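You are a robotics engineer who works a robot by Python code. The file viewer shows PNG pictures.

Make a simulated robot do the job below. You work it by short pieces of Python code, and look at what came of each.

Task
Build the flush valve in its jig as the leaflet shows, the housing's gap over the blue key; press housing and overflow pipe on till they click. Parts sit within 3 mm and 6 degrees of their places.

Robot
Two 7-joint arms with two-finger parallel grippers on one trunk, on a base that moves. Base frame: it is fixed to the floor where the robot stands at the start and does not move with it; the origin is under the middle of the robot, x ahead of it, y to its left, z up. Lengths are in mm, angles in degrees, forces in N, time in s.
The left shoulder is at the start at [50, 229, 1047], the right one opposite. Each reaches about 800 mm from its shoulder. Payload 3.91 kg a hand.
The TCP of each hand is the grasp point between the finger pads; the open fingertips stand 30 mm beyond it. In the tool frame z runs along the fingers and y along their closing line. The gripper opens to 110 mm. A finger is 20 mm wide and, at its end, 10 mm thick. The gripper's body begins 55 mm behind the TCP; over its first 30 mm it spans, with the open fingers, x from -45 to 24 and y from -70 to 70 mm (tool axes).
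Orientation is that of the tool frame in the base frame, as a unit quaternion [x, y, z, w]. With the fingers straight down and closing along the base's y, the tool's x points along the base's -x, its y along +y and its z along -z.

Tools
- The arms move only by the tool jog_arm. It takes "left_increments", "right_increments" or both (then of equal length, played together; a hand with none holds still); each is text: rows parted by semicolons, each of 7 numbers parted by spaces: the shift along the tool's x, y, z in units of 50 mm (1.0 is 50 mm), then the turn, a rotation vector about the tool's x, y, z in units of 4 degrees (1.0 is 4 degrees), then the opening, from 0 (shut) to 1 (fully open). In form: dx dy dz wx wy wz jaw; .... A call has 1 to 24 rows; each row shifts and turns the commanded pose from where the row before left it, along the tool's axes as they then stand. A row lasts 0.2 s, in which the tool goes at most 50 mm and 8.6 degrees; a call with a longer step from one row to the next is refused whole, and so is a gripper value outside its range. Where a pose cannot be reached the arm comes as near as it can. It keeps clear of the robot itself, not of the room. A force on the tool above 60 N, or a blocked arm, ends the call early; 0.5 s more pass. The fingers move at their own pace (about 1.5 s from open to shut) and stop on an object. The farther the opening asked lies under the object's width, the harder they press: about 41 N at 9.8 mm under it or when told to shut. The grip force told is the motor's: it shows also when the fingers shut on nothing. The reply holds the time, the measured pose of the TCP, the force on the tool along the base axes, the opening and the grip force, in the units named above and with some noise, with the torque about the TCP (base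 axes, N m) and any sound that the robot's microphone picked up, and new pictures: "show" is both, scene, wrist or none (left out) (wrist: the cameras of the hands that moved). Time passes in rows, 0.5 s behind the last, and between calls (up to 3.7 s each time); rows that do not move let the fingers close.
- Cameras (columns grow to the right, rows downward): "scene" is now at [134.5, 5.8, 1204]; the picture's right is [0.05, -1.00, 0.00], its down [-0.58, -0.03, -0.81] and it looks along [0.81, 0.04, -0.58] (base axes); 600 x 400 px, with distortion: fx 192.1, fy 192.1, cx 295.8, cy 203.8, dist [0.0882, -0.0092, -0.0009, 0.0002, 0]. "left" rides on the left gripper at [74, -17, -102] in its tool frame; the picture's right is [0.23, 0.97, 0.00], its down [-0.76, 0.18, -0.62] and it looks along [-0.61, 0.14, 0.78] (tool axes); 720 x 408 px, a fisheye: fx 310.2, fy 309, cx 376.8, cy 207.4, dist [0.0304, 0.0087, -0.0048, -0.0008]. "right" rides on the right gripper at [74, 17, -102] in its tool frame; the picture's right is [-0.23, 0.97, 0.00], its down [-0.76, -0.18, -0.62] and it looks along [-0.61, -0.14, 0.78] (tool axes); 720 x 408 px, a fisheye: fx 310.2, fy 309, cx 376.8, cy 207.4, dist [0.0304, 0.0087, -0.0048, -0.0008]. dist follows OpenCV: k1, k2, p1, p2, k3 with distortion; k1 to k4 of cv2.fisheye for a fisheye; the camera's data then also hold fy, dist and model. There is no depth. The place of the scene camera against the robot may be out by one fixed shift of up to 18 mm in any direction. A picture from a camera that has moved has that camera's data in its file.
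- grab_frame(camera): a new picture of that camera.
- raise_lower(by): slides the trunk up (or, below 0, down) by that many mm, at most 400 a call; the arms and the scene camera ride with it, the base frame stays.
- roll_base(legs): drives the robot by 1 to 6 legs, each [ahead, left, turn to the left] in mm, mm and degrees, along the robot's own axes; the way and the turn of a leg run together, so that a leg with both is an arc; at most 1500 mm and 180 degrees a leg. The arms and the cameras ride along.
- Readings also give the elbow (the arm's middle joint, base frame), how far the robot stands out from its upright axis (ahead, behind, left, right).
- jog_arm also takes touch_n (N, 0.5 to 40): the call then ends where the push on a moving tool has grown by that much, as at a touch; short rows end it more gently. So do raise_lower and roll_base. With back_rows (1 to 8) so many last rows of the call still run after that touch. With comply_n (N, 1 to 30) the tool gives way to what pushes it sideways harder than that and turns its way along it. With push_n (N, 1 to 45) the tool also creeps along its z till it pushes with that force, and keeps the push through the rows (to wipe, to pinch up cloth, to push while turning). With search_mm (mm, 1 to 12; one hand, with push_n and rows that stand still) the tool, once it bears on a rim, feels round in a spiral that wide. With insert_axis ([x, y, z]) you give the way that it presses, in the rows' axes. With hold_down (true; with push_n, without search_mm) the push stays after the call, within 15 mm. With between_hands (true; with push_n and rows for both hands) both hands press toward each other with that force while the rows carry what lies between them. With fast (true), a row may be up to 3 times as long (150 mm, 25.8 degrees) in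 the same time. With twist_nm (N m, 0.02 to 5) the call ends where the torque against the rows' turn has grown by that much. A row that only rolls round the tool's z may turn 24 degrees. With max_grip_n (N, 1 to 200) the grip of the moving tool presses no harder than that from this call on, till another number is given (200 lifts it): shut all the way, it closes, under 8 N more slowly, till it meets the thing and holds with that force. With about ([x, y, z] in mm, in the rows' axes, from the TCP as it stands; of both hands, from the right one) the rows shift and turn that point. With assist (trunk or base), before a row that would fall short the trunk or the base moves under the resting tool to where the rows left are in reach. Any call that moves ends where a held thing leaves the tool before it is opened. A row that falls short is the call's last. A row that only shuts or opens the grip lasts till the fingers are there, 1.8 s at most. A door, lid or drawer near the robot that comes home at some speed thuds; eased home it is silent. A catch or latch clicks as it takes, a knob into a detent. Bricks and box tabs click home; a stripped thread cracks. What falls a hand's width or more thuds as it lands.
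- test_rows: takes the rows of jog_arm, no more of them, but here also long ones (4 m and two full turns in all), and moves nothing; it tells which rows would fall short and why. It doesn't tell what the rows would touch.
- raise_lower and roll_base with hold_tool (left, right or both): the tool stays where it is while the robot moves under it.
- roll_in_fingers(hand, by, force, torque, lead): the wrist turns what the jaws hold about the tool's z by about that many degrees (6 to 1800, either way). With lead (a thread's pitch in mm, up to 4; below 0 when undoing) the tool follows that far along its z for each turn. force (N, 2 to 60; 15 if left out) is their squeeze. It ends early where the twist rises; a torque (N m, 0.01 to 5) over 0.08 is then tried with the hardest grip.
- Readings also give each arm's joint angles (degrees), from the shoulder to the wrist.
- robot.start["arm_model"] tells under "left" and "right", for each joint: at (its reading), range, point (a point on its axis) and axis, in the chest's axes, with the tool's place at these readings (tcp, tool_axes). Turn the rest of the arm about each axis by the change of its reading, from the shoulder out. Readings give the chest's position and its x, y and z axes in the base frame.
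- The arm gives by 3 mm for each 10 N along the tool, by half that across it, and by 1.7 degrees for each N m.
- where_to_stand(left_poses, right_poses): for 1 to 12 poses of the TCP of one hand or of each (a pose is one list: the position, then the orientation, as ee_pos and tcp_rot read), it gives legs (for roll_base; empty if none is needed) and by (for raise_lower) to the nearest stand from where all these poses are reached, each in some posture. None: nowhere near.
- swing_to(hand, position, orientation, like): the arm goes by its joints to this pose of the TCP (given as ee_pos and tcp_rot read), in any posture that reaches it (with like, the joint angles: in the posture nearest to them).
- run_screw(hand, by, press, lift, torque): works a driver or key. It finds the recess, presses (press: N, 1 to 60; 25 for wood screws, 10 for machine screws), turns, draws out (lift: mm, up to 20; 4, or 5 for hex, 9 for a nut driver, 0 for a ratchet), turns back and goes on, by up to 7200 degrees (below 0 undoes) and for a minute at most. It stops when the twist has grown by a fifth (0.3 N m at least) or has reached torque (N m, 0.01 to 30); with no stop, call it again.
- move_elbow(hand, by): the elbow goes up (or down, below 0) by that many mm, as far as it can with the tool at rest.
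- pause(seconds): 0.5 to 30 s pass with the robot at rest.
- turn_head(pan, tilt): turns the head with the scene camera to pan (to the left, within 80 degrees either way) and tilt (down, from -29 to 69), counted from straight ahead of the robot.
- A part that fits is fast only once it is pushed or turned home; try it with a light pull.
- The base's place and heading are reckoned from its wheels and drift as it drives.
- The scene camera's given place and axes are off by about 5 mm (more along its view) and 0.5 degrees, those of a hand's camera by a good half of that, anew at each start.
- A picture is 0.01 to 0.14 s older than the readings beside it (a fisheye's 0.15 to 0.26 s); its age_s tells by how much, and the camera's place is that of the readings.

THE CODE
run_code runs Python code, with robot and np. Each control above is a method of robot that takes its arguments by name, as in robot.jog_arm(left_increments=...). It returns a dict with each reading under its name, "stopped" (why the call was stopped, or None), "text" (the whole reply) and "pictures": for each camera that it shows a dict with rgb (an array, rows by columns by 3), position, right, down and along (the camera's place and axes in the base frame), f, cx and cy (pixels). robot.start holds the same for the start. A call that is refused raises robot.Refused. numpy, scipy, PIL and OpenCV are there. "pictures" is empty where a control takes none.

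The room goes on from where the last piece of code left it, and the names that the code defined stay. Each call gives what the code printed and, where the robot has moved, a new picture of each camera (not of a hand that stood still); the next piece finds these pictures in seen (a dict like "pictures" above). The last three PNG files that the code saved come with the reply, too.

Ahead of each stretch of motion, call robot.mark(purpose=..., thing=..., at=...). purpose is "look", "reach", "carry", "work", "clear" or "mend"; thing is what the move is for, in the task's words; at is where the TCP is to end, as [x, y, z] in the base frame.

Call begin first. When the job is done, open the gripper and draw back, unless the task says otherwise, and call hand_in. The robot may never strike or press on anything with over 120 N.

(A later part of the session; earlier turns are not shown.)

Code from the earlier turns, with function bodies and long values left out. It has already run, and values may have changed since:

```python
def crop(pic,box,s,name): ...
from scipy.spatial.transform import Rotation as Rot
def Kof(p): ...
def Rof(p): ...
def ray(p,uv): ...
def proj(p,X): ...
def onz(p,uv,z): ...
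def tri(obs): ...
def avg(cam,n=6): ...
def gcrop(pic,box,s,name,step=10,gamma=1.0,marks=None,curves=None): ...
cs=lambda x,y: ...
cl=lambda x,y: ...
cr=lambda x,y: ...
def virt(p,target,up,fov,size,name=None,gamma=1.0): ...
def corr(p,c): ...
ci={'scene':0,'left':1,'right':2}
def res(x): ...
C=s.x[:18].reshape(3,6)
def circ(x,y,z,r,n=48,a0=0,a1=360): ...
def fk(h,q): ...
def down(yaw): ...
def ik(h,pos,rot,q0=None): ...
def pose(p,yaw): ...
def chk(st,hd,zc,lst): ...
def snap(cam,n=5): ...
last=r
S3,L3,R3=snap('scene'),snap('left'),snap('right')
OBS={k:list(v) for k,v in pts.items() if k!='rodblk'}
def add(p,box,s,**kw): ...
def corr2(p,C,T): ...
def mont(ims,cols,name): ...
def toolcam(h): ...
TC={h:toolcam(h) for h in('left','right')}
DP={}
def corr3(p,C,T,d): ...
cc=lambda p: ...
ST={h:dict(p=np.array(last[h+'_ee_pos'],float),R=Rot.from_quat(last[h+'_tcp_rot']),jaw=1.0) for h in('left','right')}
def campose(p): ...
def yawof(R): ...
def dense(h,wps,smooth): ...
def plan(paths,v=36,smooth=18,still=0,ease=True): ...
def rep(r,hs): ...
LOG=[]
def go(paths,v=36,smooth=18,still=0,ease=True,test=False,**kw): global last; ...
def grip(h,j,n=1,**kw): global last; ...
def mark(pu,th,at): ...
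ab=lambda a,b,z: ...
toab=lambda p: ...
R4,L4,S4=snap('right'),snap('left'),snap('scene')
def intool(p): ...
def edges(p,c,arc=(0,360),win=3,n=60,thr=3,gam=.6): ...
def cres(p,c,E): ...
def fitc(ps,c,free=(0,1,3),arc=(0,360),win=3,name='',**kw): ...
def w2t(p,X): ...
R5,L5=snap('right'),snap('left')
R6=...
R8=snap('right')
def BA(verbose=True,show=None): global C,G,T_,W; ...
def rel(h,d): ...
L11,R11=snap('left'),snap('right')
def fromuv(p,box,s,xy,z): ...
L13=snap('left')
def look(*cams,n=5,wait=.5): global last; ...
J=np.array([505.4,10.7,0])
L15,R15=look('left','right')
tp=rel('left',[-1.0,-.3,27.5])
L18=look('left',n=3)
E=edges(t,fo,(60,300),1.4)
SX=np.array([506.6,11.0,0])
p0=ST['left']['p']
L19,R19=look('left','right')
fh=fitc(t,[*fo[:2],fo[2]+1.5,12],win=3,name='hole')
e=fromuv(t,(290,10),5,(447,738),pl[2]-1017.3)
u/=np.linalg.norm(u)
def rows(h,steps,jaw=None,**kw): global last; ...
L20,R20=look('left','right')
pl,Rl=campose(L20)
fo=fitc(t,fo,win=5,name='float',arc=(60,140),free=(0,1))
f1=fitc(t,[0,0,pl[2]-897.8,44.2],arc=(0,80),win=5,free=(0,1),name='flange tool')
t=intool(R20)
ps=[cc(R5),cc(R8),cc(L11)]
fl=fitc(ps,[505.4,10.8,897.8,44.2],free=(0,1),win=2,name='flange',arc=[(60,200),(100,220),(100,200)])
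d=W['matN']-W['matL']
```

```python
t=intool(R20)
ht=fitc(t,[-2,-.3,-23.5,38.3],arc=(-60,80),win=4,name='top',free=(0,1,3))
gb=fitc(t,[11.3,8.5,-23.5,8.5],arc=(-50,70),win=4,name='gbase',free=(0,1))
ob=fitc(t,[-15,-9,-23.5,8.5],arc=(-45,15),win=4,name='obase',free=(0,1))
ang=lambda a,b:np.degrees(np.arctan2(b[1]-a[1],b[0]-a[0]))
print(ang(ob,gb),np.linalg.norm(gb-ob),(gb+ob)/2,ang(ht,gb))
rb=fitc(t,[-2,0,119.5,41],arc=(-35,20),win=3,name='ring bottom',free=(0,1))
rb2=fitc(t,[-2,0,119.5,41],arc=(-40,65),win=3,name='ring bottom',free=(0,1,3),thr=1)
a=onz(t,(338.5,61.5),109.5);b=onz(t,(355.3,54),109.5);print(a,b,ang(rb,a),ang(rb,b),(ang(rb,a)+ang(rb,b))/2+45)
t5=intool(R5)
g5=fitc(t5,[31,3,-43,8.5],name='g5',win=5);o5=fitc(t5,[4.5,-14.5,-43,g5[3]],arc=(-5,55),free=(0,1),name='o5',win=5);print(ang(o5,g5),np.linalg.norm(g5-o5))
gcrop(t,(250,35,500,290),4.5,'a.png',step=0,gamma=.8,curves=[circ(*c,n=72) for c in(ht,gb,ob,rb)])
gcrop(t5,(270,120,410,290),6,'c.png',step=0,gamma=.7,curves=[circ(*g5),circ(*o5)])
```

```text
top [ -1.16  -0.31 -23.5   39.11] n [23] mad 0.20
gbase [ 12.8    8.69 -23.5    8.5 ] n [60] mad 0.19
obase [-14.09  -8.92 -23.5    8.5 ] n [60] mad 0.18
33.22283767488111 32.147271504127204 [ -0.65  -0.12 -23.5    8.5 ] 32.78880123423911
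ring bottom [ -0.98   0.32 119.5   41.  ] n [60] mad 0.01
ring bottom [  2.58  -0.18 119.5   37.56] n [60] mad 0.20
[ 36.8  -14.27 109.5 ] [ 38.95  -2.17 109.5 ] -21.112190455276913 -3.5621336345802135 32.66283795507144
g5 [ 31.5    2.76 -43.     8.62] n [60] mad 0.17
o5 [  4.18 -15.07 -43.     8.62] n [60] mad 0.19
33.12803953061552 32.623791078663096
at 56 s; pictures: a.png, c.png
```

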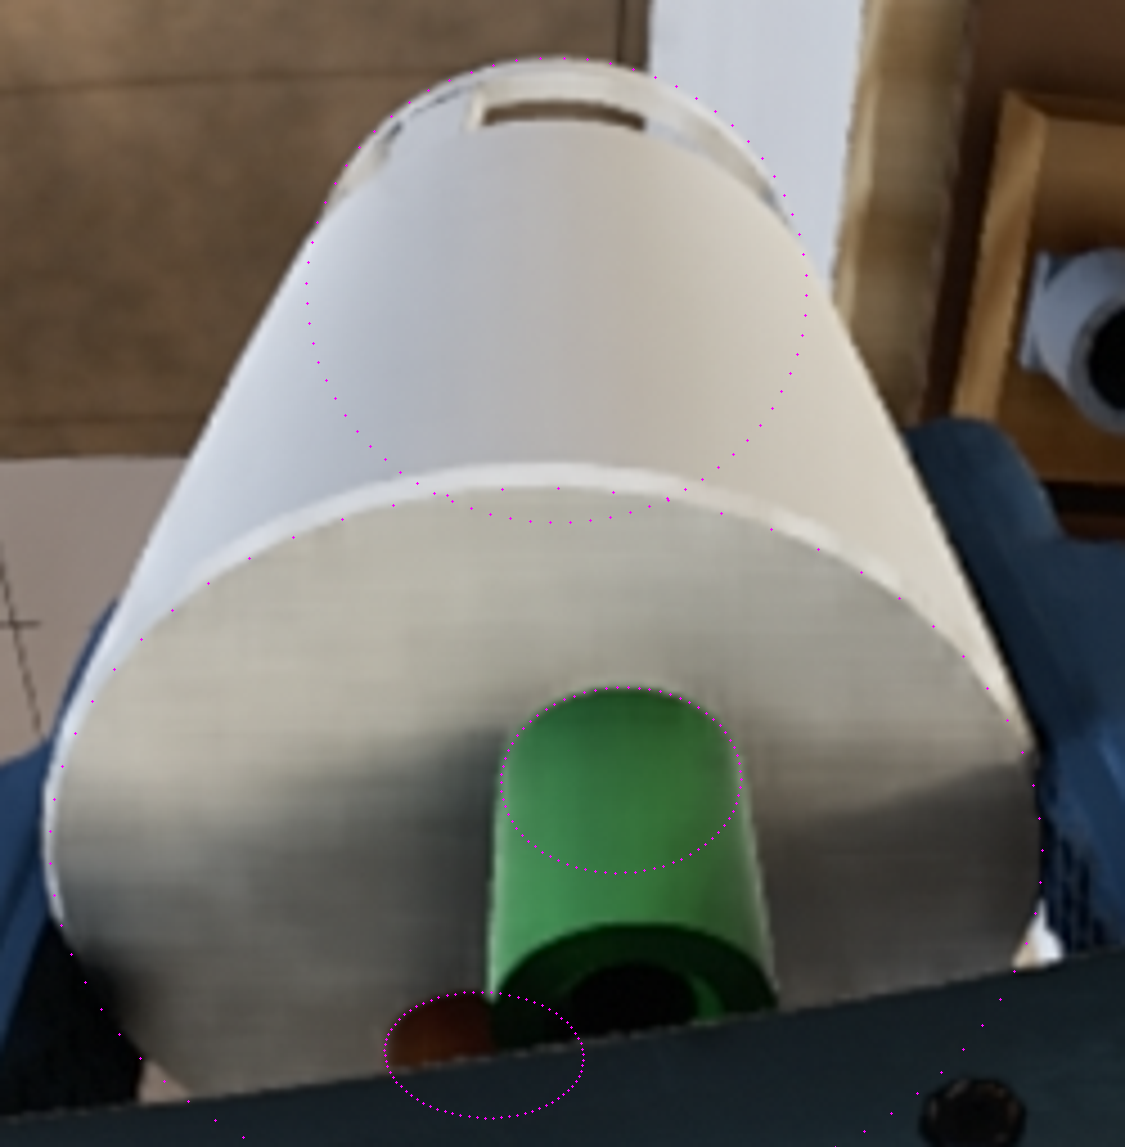

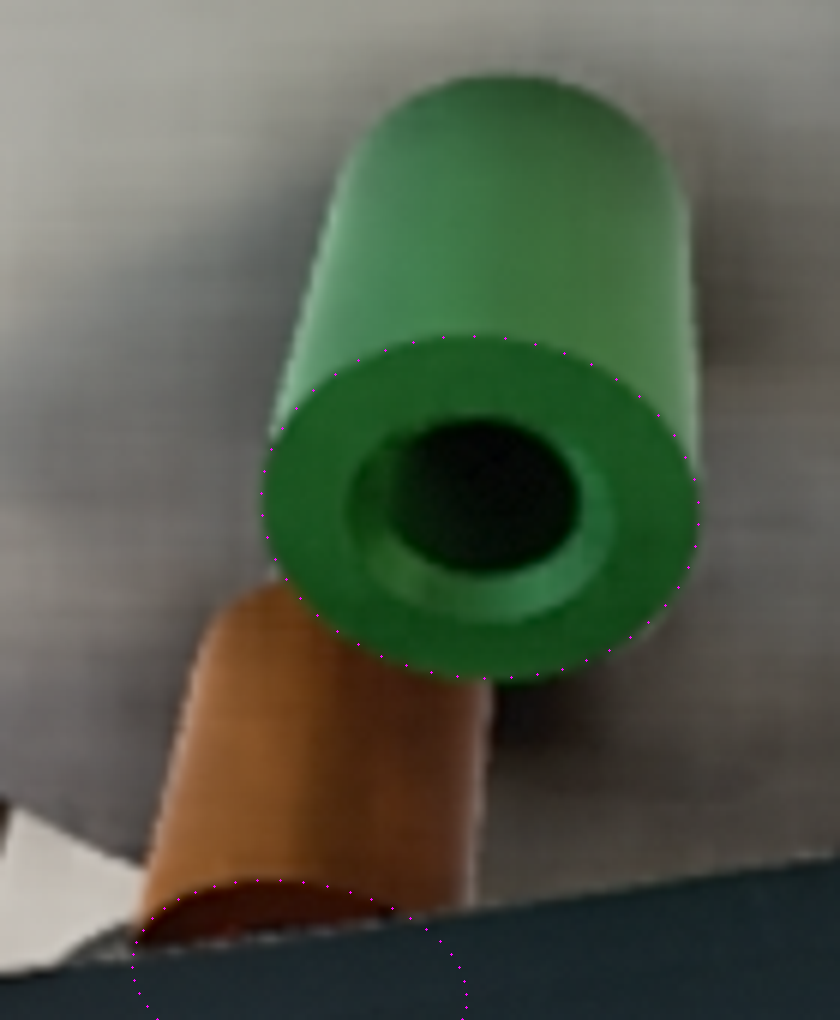

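```python
def simcam(h,pos,R):
    t=corr(TC[h],C[ci[h]]); q=dict(t); M=R.as_matrix(); q['position']=np.array(pos)+M@t['position']
    for k in('right','down','along'): q[k]=M@t[k]
    return q
for pos,yw in [(ab(245,-20,1140),-60),(ab(225,-70,1130),-60),(ab(225,-70,1130),-45),(ab(200,-90,1130),-45),(ab(200,-90,1130),-70)]:
    q=simcam('left',pos,down(yw)); print(toab(q['position']),yw,proj(q,[ab(0,0,898),ab(0,-45,898),ab(-68,0,920),ab(0,0,1062),ab(-16,0,1110)]).round().ravel())
yH=-101.7
HP=J-down(yH).apply([-.9,0,0])
p0=np.array([507.8,11.3,985.4])
go({'left':[(p0+[2,2,80],None,.6),(ab(205,-90,1130),-55,.6)]},test=True)
go({'right':[(ab(-110,-15,1152),-65),(HP+[0,0,1155],yH),(HP+[0,0,1018],yH)]},test=True)
```

```text
[ 246.82  -94.12 1238.32] -60 [183. 101. 174.  68. 135. 116.  98. 172.  55. 207.]
[ 226.82 -144.12 1228.32] -60 [204. 138. 193. 106. 155. 151. 131. 223.  91. 260.]
[ 207.57 -142.07 1228.32] -45 [183.  95. 182.  60. 130.  97.  92. 167.  44. 200.]
[ 182.57 -162.07 1228.32] -45 [201. 112. 200.  77. 147. 114. 119. 191.  72. 225.]
[ 214.66 -162.68 1228.32] -70 [244. 171. 229. 142. 198. 190. 190. 265. 158. 306.]
every row is in reach
right hand would fall short: row 8, 9, 10, 11, 12, 13, 14, 15, 16, 17 (row 8: the arm would meet the other arm; short by 13.0 mm and 4.0 degrees; the last pose is in reach with the trunk moved by -250.0 mm; with assist the robot looks for a place from which the rows are in reach)
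at 56 s; pictures: scene
```

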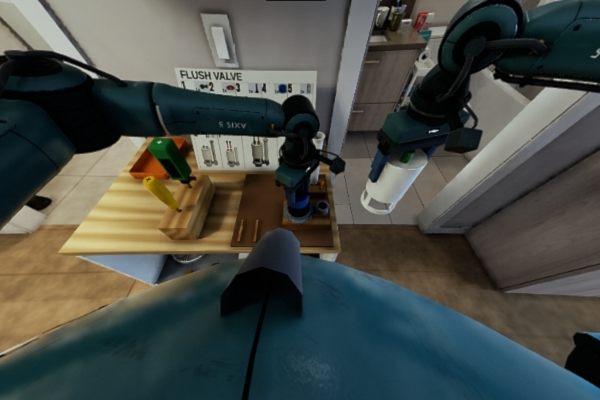

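```python
ST['left']['p']=p0.copy();ST['left']['R']=down(10)
PARK=ab(212,-78,1130)
mark('clear','float',PARK)
grip('left',0.62)
paths={'left':[(p0+[1,1,84],None),(PARK,-45,.55)],'right':[(ab(-115,-15,1154),-65),(HP+[0,0,1155],yH)]}
out,_=plan(paths,v=40,smooth=12);tx=robot.test_rows(**out)['text'];print(tx);assert 'every row' in tx
mark('carry','housing',HP+[0,0,1018])
go(paths,v=40,smooth=12)
assert not last['stopped'] and np.linalg.norm(np.array(last['right_ee_pos'])-ST['right']['p'])<4
go({'right':[(HP+[0,0,1062],yH)]},v=18)
R21,L21,S21=look('right','left','scene');t=intool(R21);pr,Rr_=campose(R21);rep(last,['right','left']);print(pr)
f1=fitc(t,[0,0,pr[2]-897.8,44.2],arc=(-45,70),win=4,free=(0,1),name='flange tool')
gcrop(t,(270,0,480,160),6,'a.png',step=0,gamma=.7,curves=[circ(*f1),circ(*rb)])
gcrop(cc(L21),(100,30,280,210),6,'b.png',step=0,gamma=.7,curves=[circ(J[0],J[1],897.8,44.2),circ(J[0],J[1],pr[2]-119.5,41)])
```

```text
t 56.5 stopped: None ["left joints allow a turn about the tool's z of: [120.0, -220.0]"] chest z 1247.8
  left [507.4, 11.4, 985.5] err [-0.4  0.1  0.1] yaw 10.1 tilt [ 0.02 -0.23] F [0.5, 0.1, 0.7] T [-0.01, 0.01, -0.01] w 68.7 0.1 
    q [86.7, 12.0, -99.1, 90.1, -93.5, 80.1, -47.0] elbow [650.0, 270.0, 1225.0]
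every row is in reach
t 59.4 stopped: None ["left joints allow a turn about the tool's z of: [60.0, -280.0]", "right joints allow a turn about the tool's z of: [250.0, -120.0]"] chest z 1248.1
  left [598.9, 217.2, 1129.6] err [-0.24  0.97 -0.4 ] yaw -45.0 tilt [-0.03 -0.36] F [-1.1, 0.9, -0.6] T [0.03, -0.01, 0.01] w 59.5 0.1 
    q [99.5, 55.7, -86.0, 125.4, -78.9, 96.2, -110.3] elbow [706.5, 497.4, 1282.0]
  right [508.1, 11.7, 1152.8] err [ 2.52  0.12 -2.2 ] yaw -101.3 tilt [-0.16  0.02] F [0.2, 0.3, -0.7] T [-0.02, 0.01, -0.01] w 77.3 41.0 
    q [106.6, 16.2, -93.4, 92.2, -74.0, 90.8, -47.4] elbow [238.0, -125.5, 1336.6]
t 61.1 stopped: None ["right joints allow a turn about the tool's z of: [220.0, -120.0]"] chest z 1247.5
  right [506.0, 11.6, 1060.4] err [ 0.42  0.02 -1.6 ] yaw -101.1 tilt [-0.25 -0.06] F [0.0, 0.5, -2.0] T [0.0, -0.04, -0.02] w 77.3 40.4 
    q [99.0, 16.5, -100.4, 95.2, -82.0, 81.7, -45.8] elbow [248.1, -132.1, 1291.1]
t 61.6 stopped: None [] chest z 1247.5
  right [506.1, 11.8, 1060.5] err [ 0.52  0.22 -1.5 ] yaw -101.1 tilt [-0.25 -0.06] F [0.3, 0.3, -0.9] T [-0.01, 0.0, -0.01] w 77.3 40.9 
    q [99.0, 16.5, -100.4, 95.3, -82.1, 81.6, -45.7] elbow [248.1, -132.1, 1291.1]
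  left [598.6, 217.3, 1129.6] err [-0.54  1.07 -0.4 ] yaw -44.9 tilt [ 0.12 -0.3 ] F [-0.7, 0.4, -0.2] T [-0.02, -0.02, 0.03] w 59.5 0.0 
    q [99.5, 55.6, -86.0, 125.3, -78.7, 96.3, -110.1] elbow [703.3, 497.8, 1280.6]
[ 504.44   10.92 1060.97]
flange tool [ -0.61   0.11 163.17  44.2 ] n [60] mad 0.38
at 62 s; pictures: scene, right, left, a.png, b.png
```

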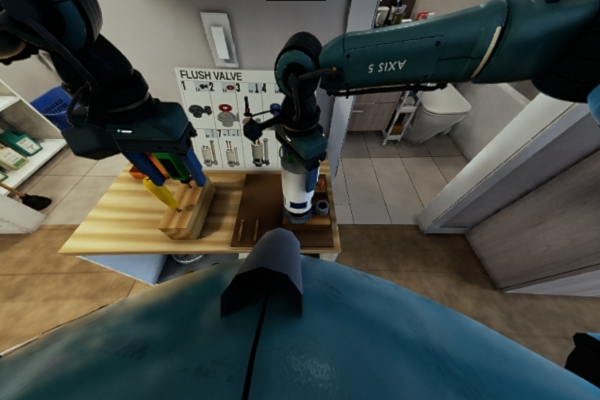

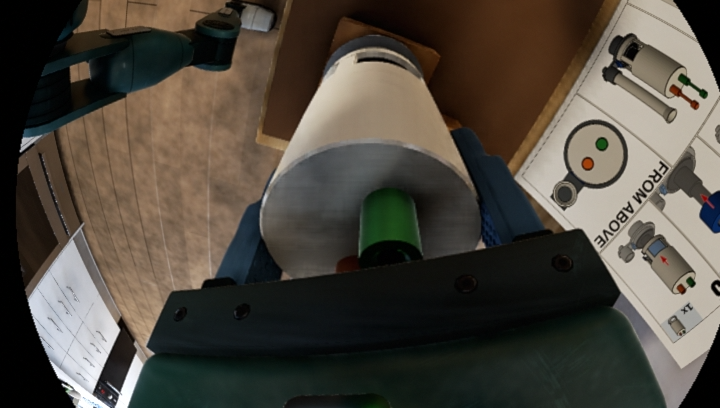

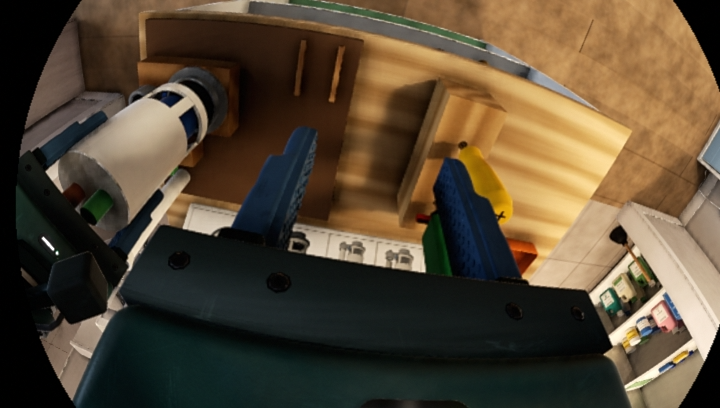

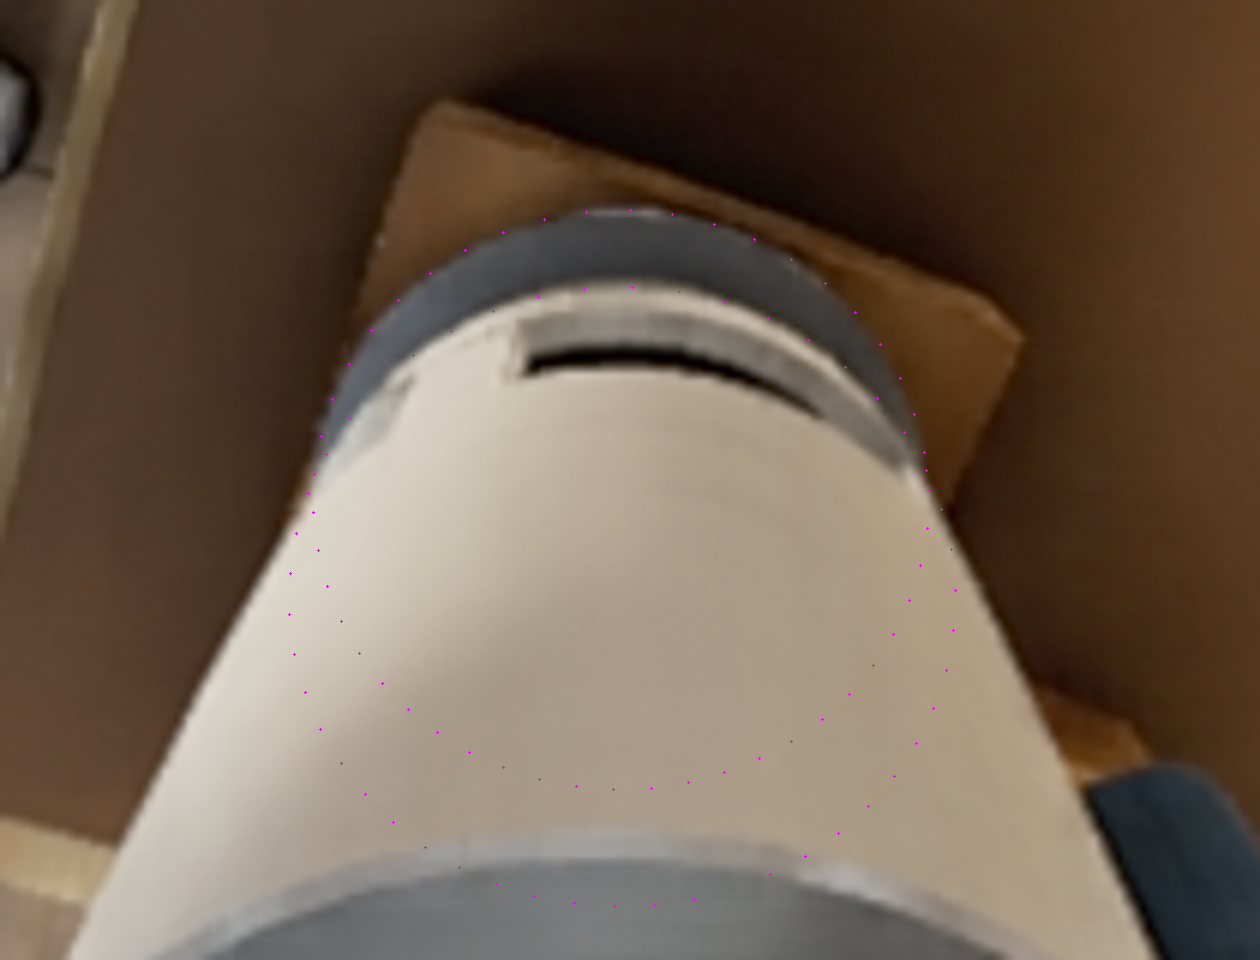

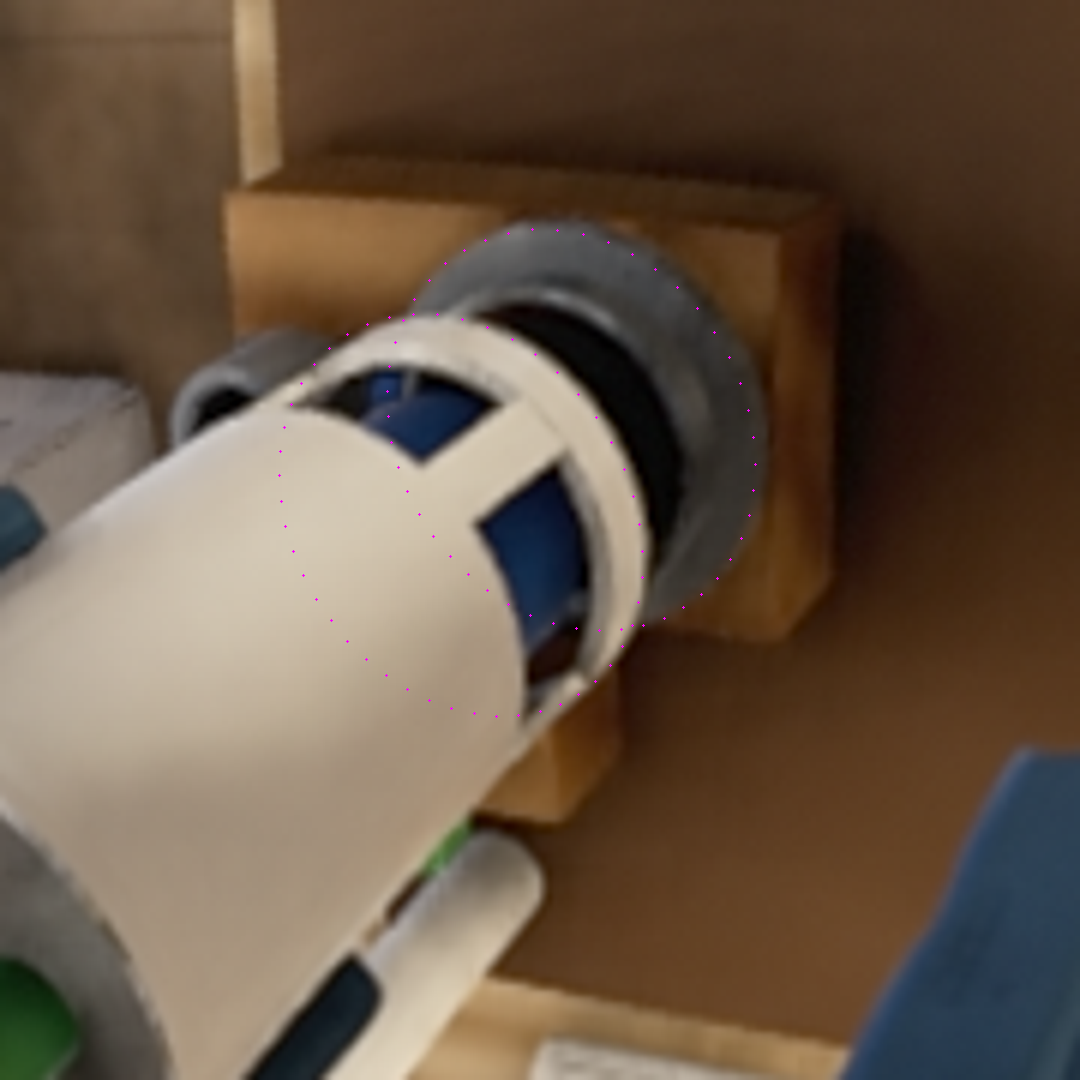

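```python
rows('right',[(0,0,5,0,0,.25),(0,0,5,0,0,.25),(0,0,5),(0,0,5),(0,0,4),(0,0,3)]+[(0,0,1.6)]*13,touch_n=5)
R22,L22=look('right','left');t=intool(R22);pr,Rr_=campose(R22);rep(last,['right']);print(pr)
f1=fitc(t,[0,0,pr[2]-897.8,44.2],arc=(-45,70),win=3,free=(0,1),name='flange tool')
gcrop(t,(270,0,480,160),6,'a.png',step=0,gamma=.7,curves=[circ(*f1),circ(*rb)])
gcrop(cc(L22),(120,45,260,165),8,'b.png',step=0,gamma=.7)
```

```text
t 65.8 stopped: stopped in row 18 (right hand): the force on the tool changed by as much as was asked; the commanded pose now lies on the row's line, as far along as the tool got ["right joints allow a turn about the tool's z of: [220.0, -120.0]", 'heard: snap', "stopped in row 18 (right hand): the force on the tool changed by as much as was asked; the commanded pose now lies on the row's line, as far along as the tool got"] chest z 1247.4
  right [505.0, 11.3, 1016.6] err [-0.58 -0.28  2.4 ] yaw -101.9 tilt [-0.27 -0.22] F [-0.9, -0.4, -0.9] T [-0.16, 0.21, -0.02] w 77.3 41.0 
    q [94.9, 15.7, -103.2, 94.6, -86.3, 78.2, -44.5] elbow [250.9, -133.9, 1271.2]
t 66.3 stopped: None [] chest z 1247.5
  right [505.1, 11.3, 1016.6] err [0.1 0.  0. ] yaw -101.9 tilt [-0.27 -0.22] F [-0.7, -1.2, -1.6] T [-0.22, 0.22, 0.0] w 77.3 40.9 
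    q [94.9, 15.7, -103.2, 94.6, -86.3, 78.2, -44.4] elbow [250.9, -133.9, 1271.2]
[ 506.13   10.85 1018.15]
flange tool [  0.93   0.69 120.35  44.2 ] n [56] mad 0.19
at 66 s; pictures: scene, right, a.png, b.png
```

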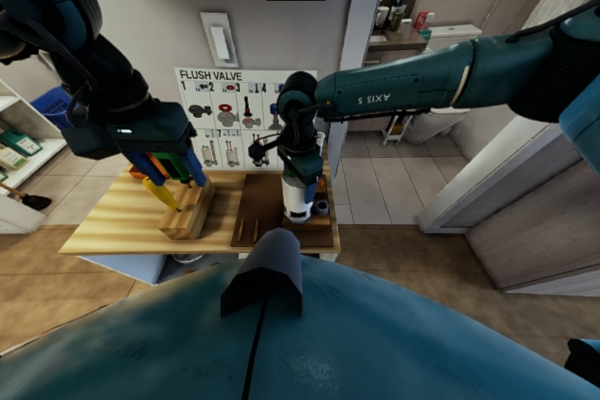

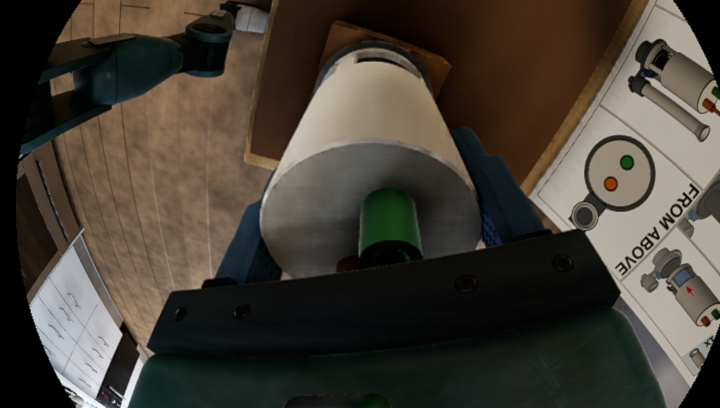

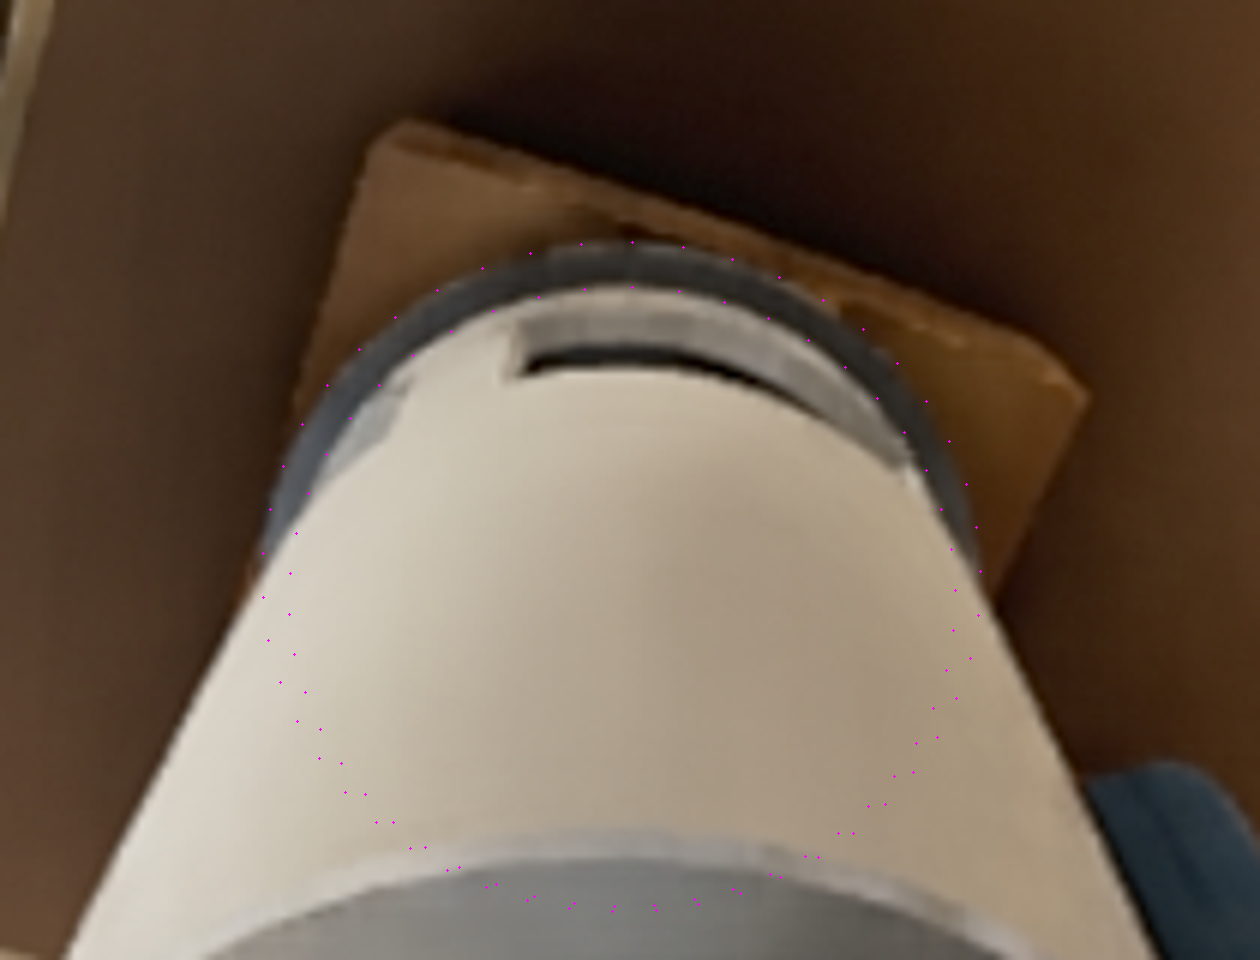

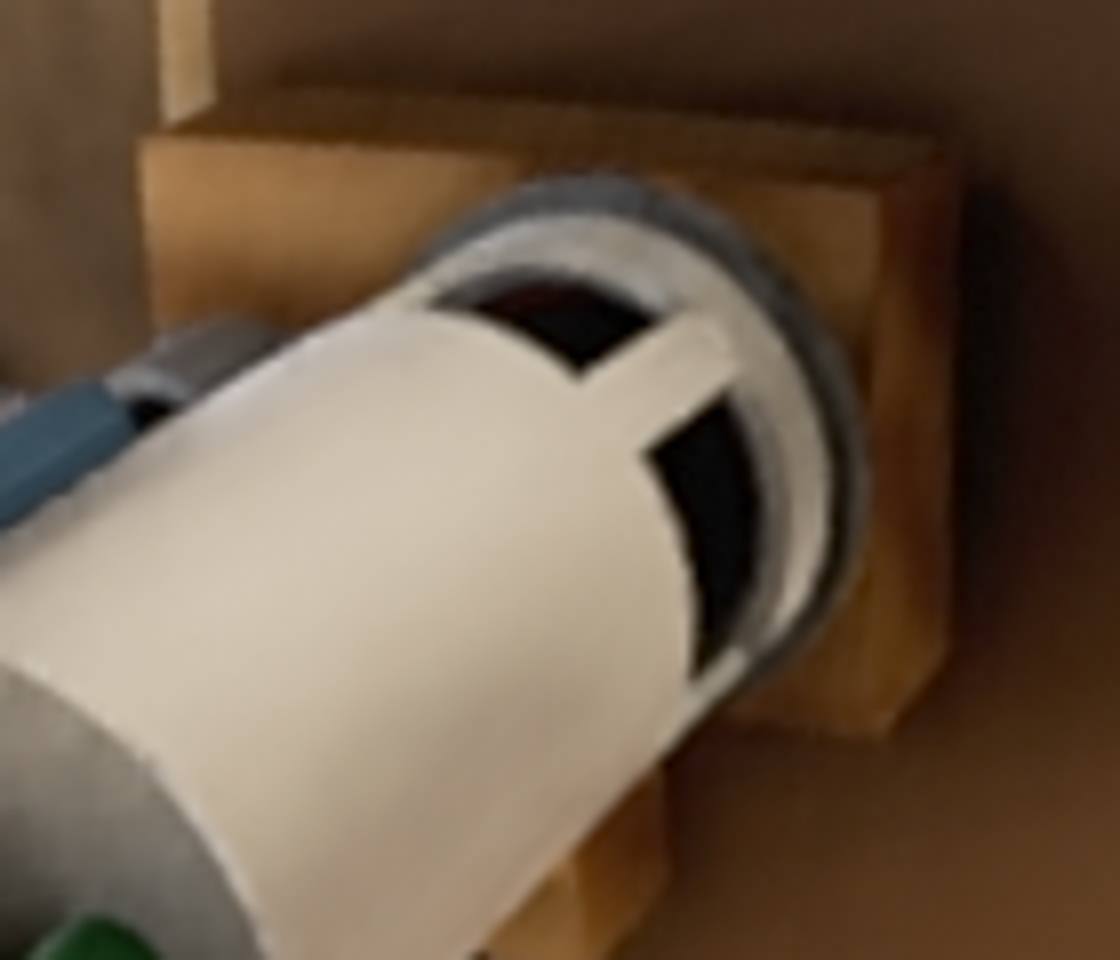

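```python
mark('work','housing',[505,11,1016])
ST['right']['p']=np.array([505.4,11.2,1017.0])
rows('right',[(0,0,1.5)]*3+[(0,0,0)]*2)
rows('right',[(0,0,-2),(0,0,-2),(0,0,-1.2),(0,0,-1)]+[(0,0,0)]*3)
R23,L23=look('right','left',wait=0);t=intool(R23)
print(np.abs(L23['rgbf']-L22['rgbf'])[60:130,150:235].mean(),np.abs(L23['rgbf']-L22['rgbf'])[30:100,280:360].mean())
mont([gcrop(p,(150,55,245,140),7,None,step=0,gamma=.7) for p in (L22,L23)],2,'b.png')
```

```text
t 67.5 stopped: None ["right joints allow a turn about the tool's z of: [220.0, -120.0]"] chest z 1248.6
  right [505.3, 11.3, 1016.6] err [-0.08  0.12  4.1 ] yaw -101.8 tilt [-0.19 -0.31] F [-3.6, -1.9, 5.5] T [-0.19, 0.28, -0.04] w 77.3 40.8 
    q [94.8, 15.6, -103.2, 94.3, -86.3, 78.2, -44.6] elbow [251.5, -135.2, 1266.9]
t 69.0 stopped: None ["right joints allow a turn about the tool's z of: [220.0, -120.0]"] chest z 1248.9
  right [505.7, 10.5, 1019.8] err [ 0.29 -0.71  1.1 ] yaw -101.8 tilt [-0.43 -0.2 ] F [-3.0, -1.7, -3.1] T [-0.14, 0.29, 0.01] w 77.3 40.3 
    q [95.0, 15.6, -103.0, 94.2, -85.8, 78.6, -44.8] elbow [253.0, -138.0, 1269.5]
7.0311823 1.4321667
at 69 s; pictures: scene, b.png
```

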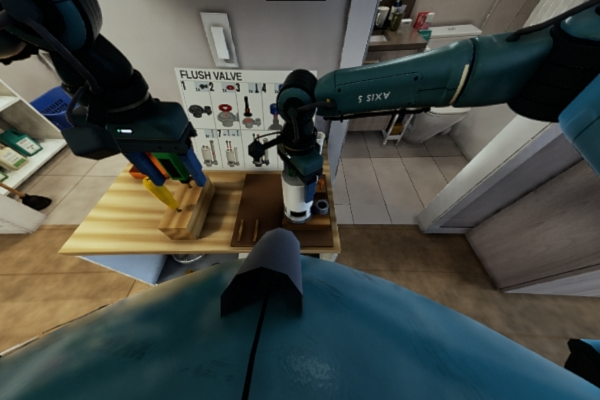

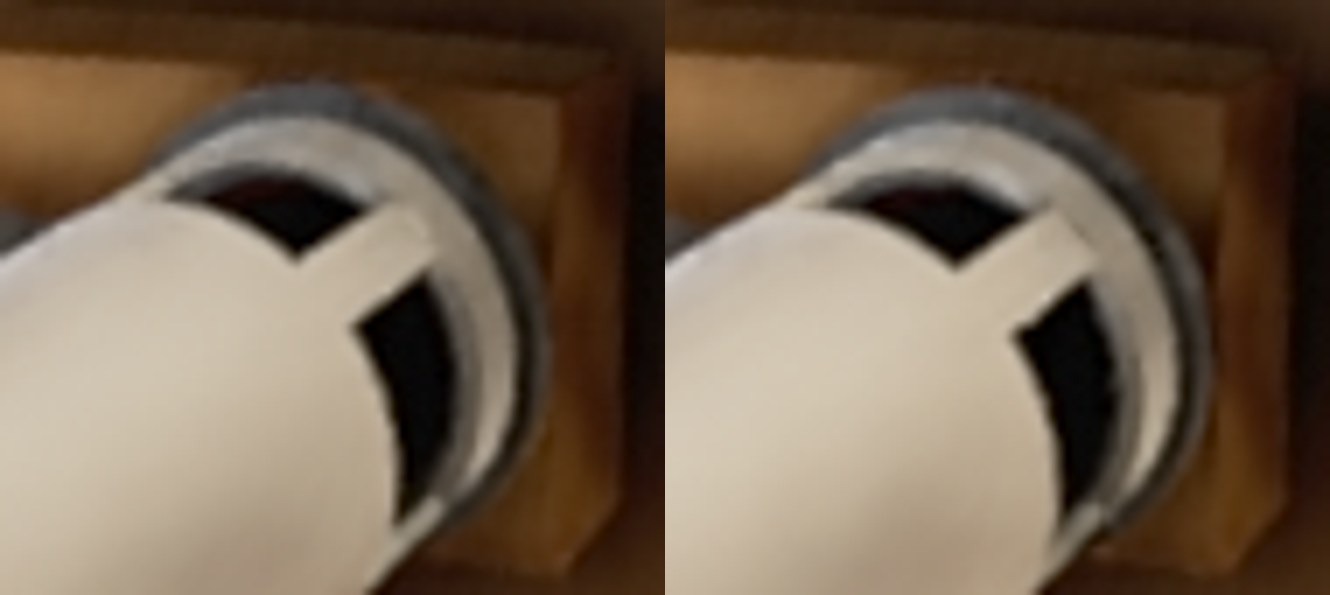

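```python
d=ST['right']['R'].inv().apply([-.3,-.15,0])
rows('right',[(d[0],d[1],2),(0,0,2)]+[(0,0,1.5)]*5,touch_n=14)
R24,L24=look('right','left');rep(last,['right'])
print(np.abs(L24['rgbf']-L22['rgbf'])[60:130,150:235].mean(),np.abs(L24['rgbf']-L22['rgbf'])[30:100,280:360].mean())
# pipe geometry from earlier pictures
add(L19,(0,0),1,leafo=(192.5,189.5),leafg=(206,207))
PP=W['pipe']
for n_,p in dict(L19=L19,L15=L15,R4=R4,L3=L3,L13=L13).items():
    c=fitc(cc(p),[*PP,16.5],win=4,name=n_)
OBS['leafo'].pop();OBS['leafg'].pop()
cur=[circ(PP[0],PP[1],z,r) for z,r in[(1045,16.5),(1033,13),(859.5,12.5),(950,12.5)]]
gcrop(cc(L15),(50,40,290,260),5,'a.png',step=0,gamma=.8,curves=cur)
gcrop(cc(L20),(160,50,280,170),8,'b.png',step=0,gamma=.7,curves=[circ(*W[k][:2],z,r,24) for k in('green','orange') for z,r in[(931,8),(919,8),(894,3)]])
```

```text
t 71.0 stopped: stopped in row 7 (right hand): the force on the tool changed by as much as was asked; the commanded pose now lies on the row's line, as far along as the tool got ["right joints allow a turn about the tool's z of: [220.0, -120.0]", "stopped in row 7 (right hand): the force on the tool changed by as much as was asked; the commanded pose now lies on the row's line, as far along as the tool got"] chest z 1248.7
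  right [506.6, 11.2, 1018.7] err [ 1.55  0.19 11.5 ] yaw -101.8 tilt [-0.27 -0.22] F [-1.7, -0.1, 0.4] T [-0.08, 0.33, 0.01] w 77.3 40.5 
    q [94.7, 15.8, -103.0, 94.3, -86.2, 78.3, -44.8] elbow [250.2, -130.1, 1268.8]
t 71.6 stopped: None [] chest z 1248.9
  right [506.7, 11.1, 1018.7] err [ 0.1 -0.1  0. ] yaw -101.8 tilt [-0.27 -0.22] F [-1.8, 0.6, 0.6] T [-0.09, 0.26, 0.01] w 77.3 41.0 
    q [94.7, 15.8, -103.0, 94.3, -86.2, 78.3, -44.9] elbow [250.2, -130.1, 1268.8]
4.0208626 1.064131
L19 [ 571.42 -130.65 1044.84   16.13] n [45] mad 0.35
L15 [ 570.27 -130.72 1044.84   16.08] n [41] mad 0.26
R4 [ 569.61 -130.42 1044.84   14.49] n [59] mad 0.09
L3 [ 569.89 -130.12 1044.84   14.35] n [60] mad 0.01
L13 [ 570.02 -130.64 1044.84   16.16] n [19] mad 0.47
at 72 s; pictures: scene, a.png, b.png
```

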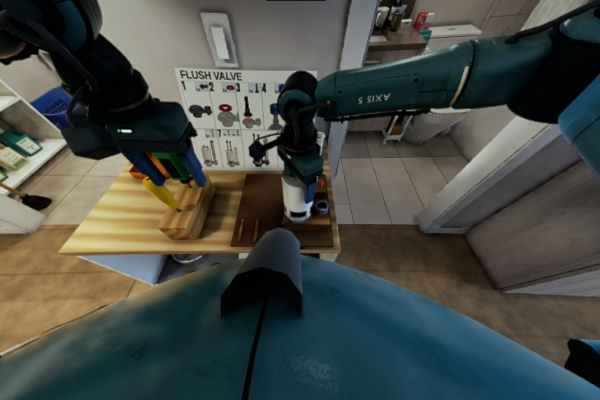

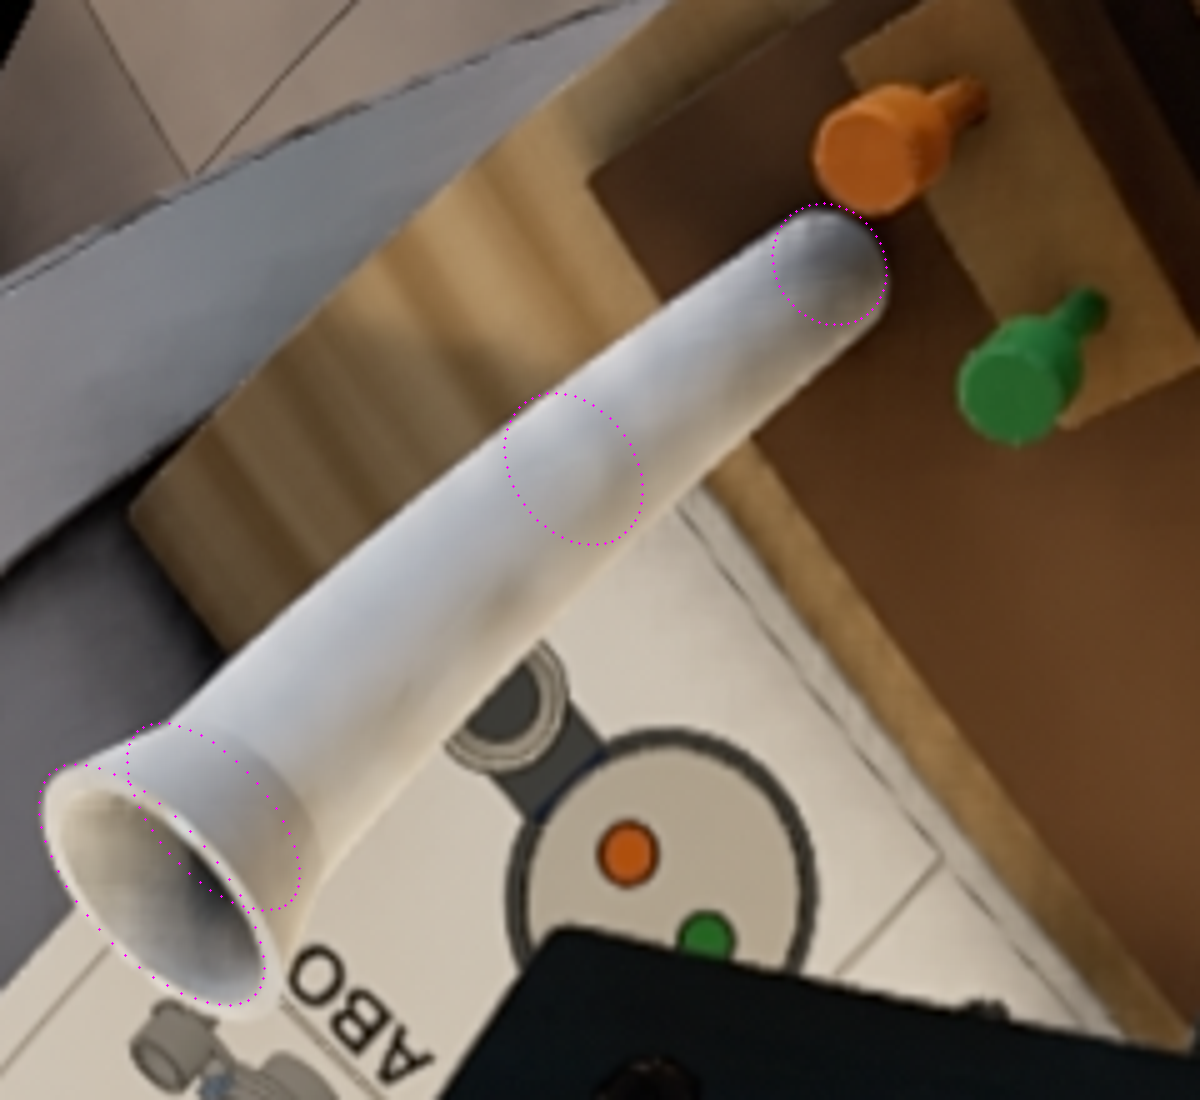

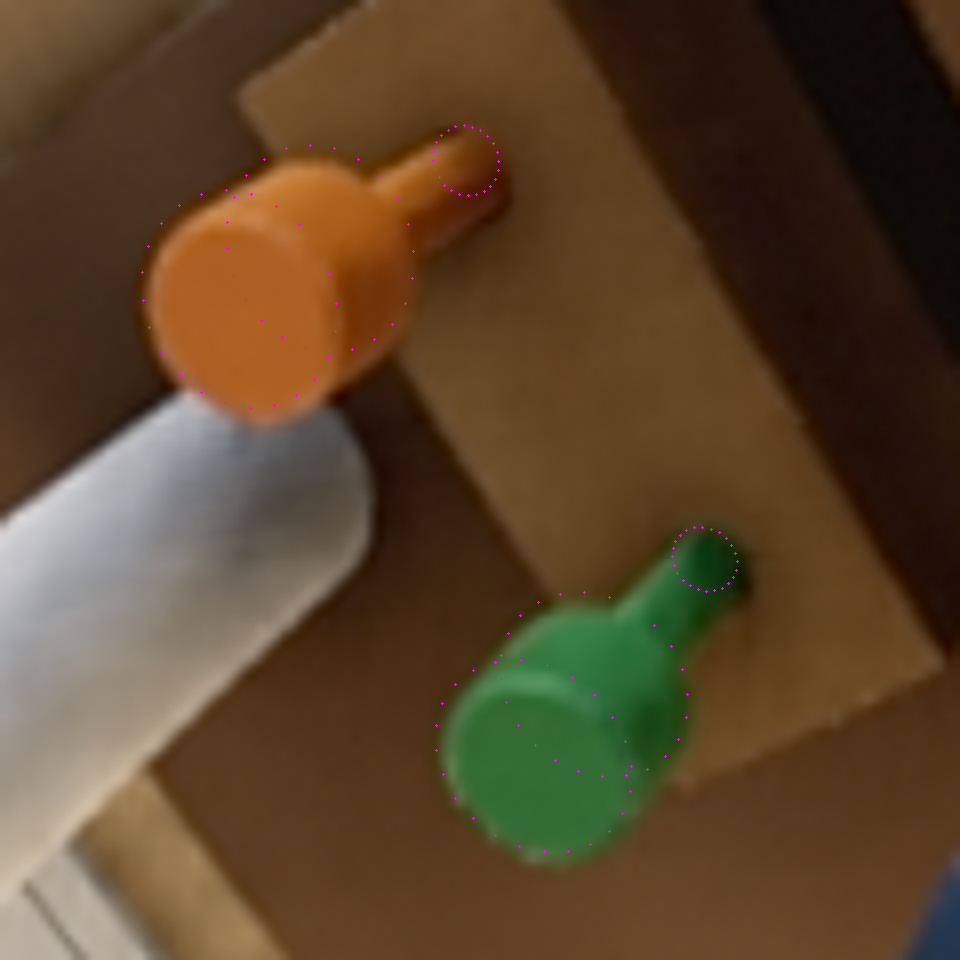

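```python
def lean(yaw,th): return down(yaw)*Rot.from_euler('y',th,degrees=True)
PP=np.array([570.0,-130.5,1045.]); SK=np.array([457.7,-37.5,0])
chest=np.array(last['chest position']);Rc=Rot.from_euler('z',-44.2,degrees=True)
def trk(h,lst):
    q=np.array(last[h+'_joint angles'])
    for nm,p,R in lst:
        q,e=ik(h,Rc.inv().apply(p-chest),Rc.inv()*R,q); P_=fk(h,q)[2]
        print(nm,q.round(),round(e,1),'elbow',toab(Rc.apply(P_[3])+chest).round(),'wrist',toab(Rc.apply(P_[5])+chest).round())
for yw in(-125,-135,-150):
    RP=lean(yw,45); g=np.array([PP[0],PP[1],1008])-RP.apply([0,0,14]); RR=lean(-82,17)
    trk('right',[('pre',g+[0,0,55],RP),('grip',g,RP),('over',g+SK-[PP[0],PP[1],-80],RP),('in',g+SK-[PP[0],PP[1],-38],RP),('orange',W['orange']-[0,0,6]-RR.apply([0,0,22]),RR),('green',W['green']-[0,0,6]-RR.apply([0,0,22]),RR),('gs',ab(16,0,1135)-RR.apply([0,0,22]),RR)])
```

```text
pre [ 80.  26. -78.  57. -59.  76. -74.] 0.0 elbow [-334.  -98. 1204.] wrist [-197.  170. 1207.]
grip [ 75.  24. -79.  54. -60.  73. -79.] 0.0 elbow [-327. -101. 1178.] wrist [-197.  170. 1152.]
over [ 78.  49. -78. 104. -62.  64. -53.] 0.0 elbow [-440. -168. 1210.] wrist [-210.   24. 1232.]
in [ 74.  49. -80. 103. -65.  61. -56.] 0.0 elbow [-439. -171. 1193.] wrist [-210.   24. 1190.]
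orange [  79.   19.  -94.   62.  -79.   81. -101.] 0.0 elbow [-299.  -89. 1190.] wrist [-107.  134. 1127.]
green [ 79.  13. -94.  58. -79.  81. -99.] 0.0 elbow [-267.  -82. 1188.] wrist [ -67.  134. 1128.]
gs [ 98.  17. -86.  83. -66.  93. -74.] 0.0 elbow [-288.  -84. 1295.] wrist [ -22.   49. 1338.]
pre [ 80.  31. -80.  67. -61.  66. -62.] 0.0 elbow [-359. -110. 1204.] wrist [-199.  145. 1207.]
grip [ 75.  30. -81.  65. -62.  63. -67.] 0.0 elbow [-353. -112. 1179.] wrist [-199.  145. 1152.]
over [ 80.  53. -81. 110. -68.  56. -40.] 0.0 elbow [-452. -181. 1217.] wrist [-212.   -1. 1232.]
in [ 75.  53. -83. 109. -71.  53. -44.] 0.0 elbow [-451. -183. 1200.] wrist [-212.   -1. 1190.]
orange [  79.   19.  -94.   62.  -78.   81. -101.] 0.0 elbow [-299.  -89. 1191.] wrist [-107.  134. 1127.]
green [ 79.  13. -94.  58. -78.  81. -99.] 0.0 elbow [-267.  -82. 1189.] wrist [ -67.  134. 1128.]
gs [ 99.  17. -86.  83. -66.  93. -74.] 0.0 elbow [-288.  -84. 1296.] wrist [ -22.   49. 1338.]
pre [ 82.  37. -85.  80. -69.  52. -41.] 0.0 elbow [-386. -124. 1214.] wrist [-194.  107. 1207.]
grip [ 76.  36. -86.  78. -69.  48. -46.] 0.0 elbow [-381. -125. 1188.] wrist [-194.  107. 1152.]
over [ 84.  56. -86. 119. -82.  47. -17.] 0.0 elbow [-464. -194. 1229.] wrist [-207.  -38. 1232.]
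in [ 79.  56. -88. 118. -86.  43. -18.] 0.0 elbow [-463. -194. 1213.] wrist [-207.  -38. 1190.]
orange [  79.   19.  -93.   62.  -79.   82. -101.] 0.0 elbow [-299.  -89. 1188.] wrist [-107.  134. 1127.]
green [ 79.  13. -93.  58. -79.  81. -99.] 0.0 elbow [-267.  -83. 1187.] wrist [ -67.  134. 1128.]
gs [ 98.  17. -85.  83. -67.  94. -74.] 0.0 elbow [-288.  -83. 1293.] wrist [ -22.   49. 1338.]
at 72 s; pictures: none, as the robot has not moved
```

```python
ST['right']['p']=np.array([505.8,11.1,1017.8]);ST['right']['R']=Rot.from_quat(last['right_tcp_rot'])
RP=lean(-128,45); GP=np.array([PP[0],PP[1],1008])-RP.apply([0,0,14])
p0=ST['right']['p'].copy()
mark('clear','housing',p0+[0,0,92])
grip('right',0.86)
paths={'right':[(p0+[0,0,96],None),(GP+[-8,6,88],RP,.62),(GP+[0,0,42],RP,.6)]}
out,_=plan(paths,v=40,smooth=12);tx=robot.test_rows(**out)['text'];print(tx);assert 'every row' in tx
mark('reach','overflow pipe',GP)
go(paths,v=40,smooth=12)
R25,L25=look('right','left',wait=.7);rep(last,['right']);pr,Rr_=campose(R25);print(pr-ST['right']['p'])
w=cc(R25)
pt=fitc(w,[*PP,16.2],win=8,name='pipe top')
gcrop(w,(150,0,600,290),2.9,'a.png',step=20,gamma=.7,curves=[circ(*pt),circ(pt[0],pt[1],859.5,12.5)],marks=[W[k] for k in('green','orange','sock','leafo','leafg','matR','jigR')])
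gcrop(cc(L25),(60,40,280,240),5,'b.png',step=20,gamma=.7,marks=[ab(16,0,1062),ab(-16,0,1062)])
```

```text
t 72.2 stopped: None ["right joints allow a turn about the tool's z of: [220.0, -120.0]"] chest z 1248.9
  right [506.9, 11.0, 1018.7] err [ 1.1 -0.1  0.9] yaw -101.8 tilt [ 0.07 -0.09] F [-0.3, 0.6, -0.1] T [-0.01, -0.01, 0.0] w 94.3 0.0 
    q [94.7, 16.0, -103.0, 94.6, -86.4, 78.0, -44.7] elbow [249.6, -137.3, 1268.2]
every row is in reach
t 75.6 stopped: None ["right joints allow a turn about the tool's z of: [270.0, -100.0]"] chest z 1248.9
  right [566.0, -138.4, 1058.8] err [ 2.09 -0.1  -1.1 ] yaw -127.8 tilt [25.17 32.07] F [0.0, 0.3, 0.3] T [-0.02, -0.02, -0.01] w 65.4 0.1 
    q [79.2, 27.4, -79.7, 59.9, -58.5, 72.0, -71.9] elbow [193.0, -162.6, 1199.4]
t 76.3 stopped: None [] chest z 1248.9
  right [566.0, -138.4, 1058.8] err [ 2.09 -0.1  -1.1 ] yaw -127.8 tilt [25.17 32.07] F [0.2, -0.2, -0.8] T [-0.02, 0.02, -0.01] w 65.4 0.1 
    q [79.2, 27.4, -79.7, 59.9, -58.5, 72.0, -71.9] elbow [193.0, -162.6, 1199.4]
[ 0.16 -1.73 -1.67]
pipe top [ 569.43 -130.76 1045.     17.52] n [59] mad 0.20
at 76 s; pictures: scene, right, a.png, b.png
```

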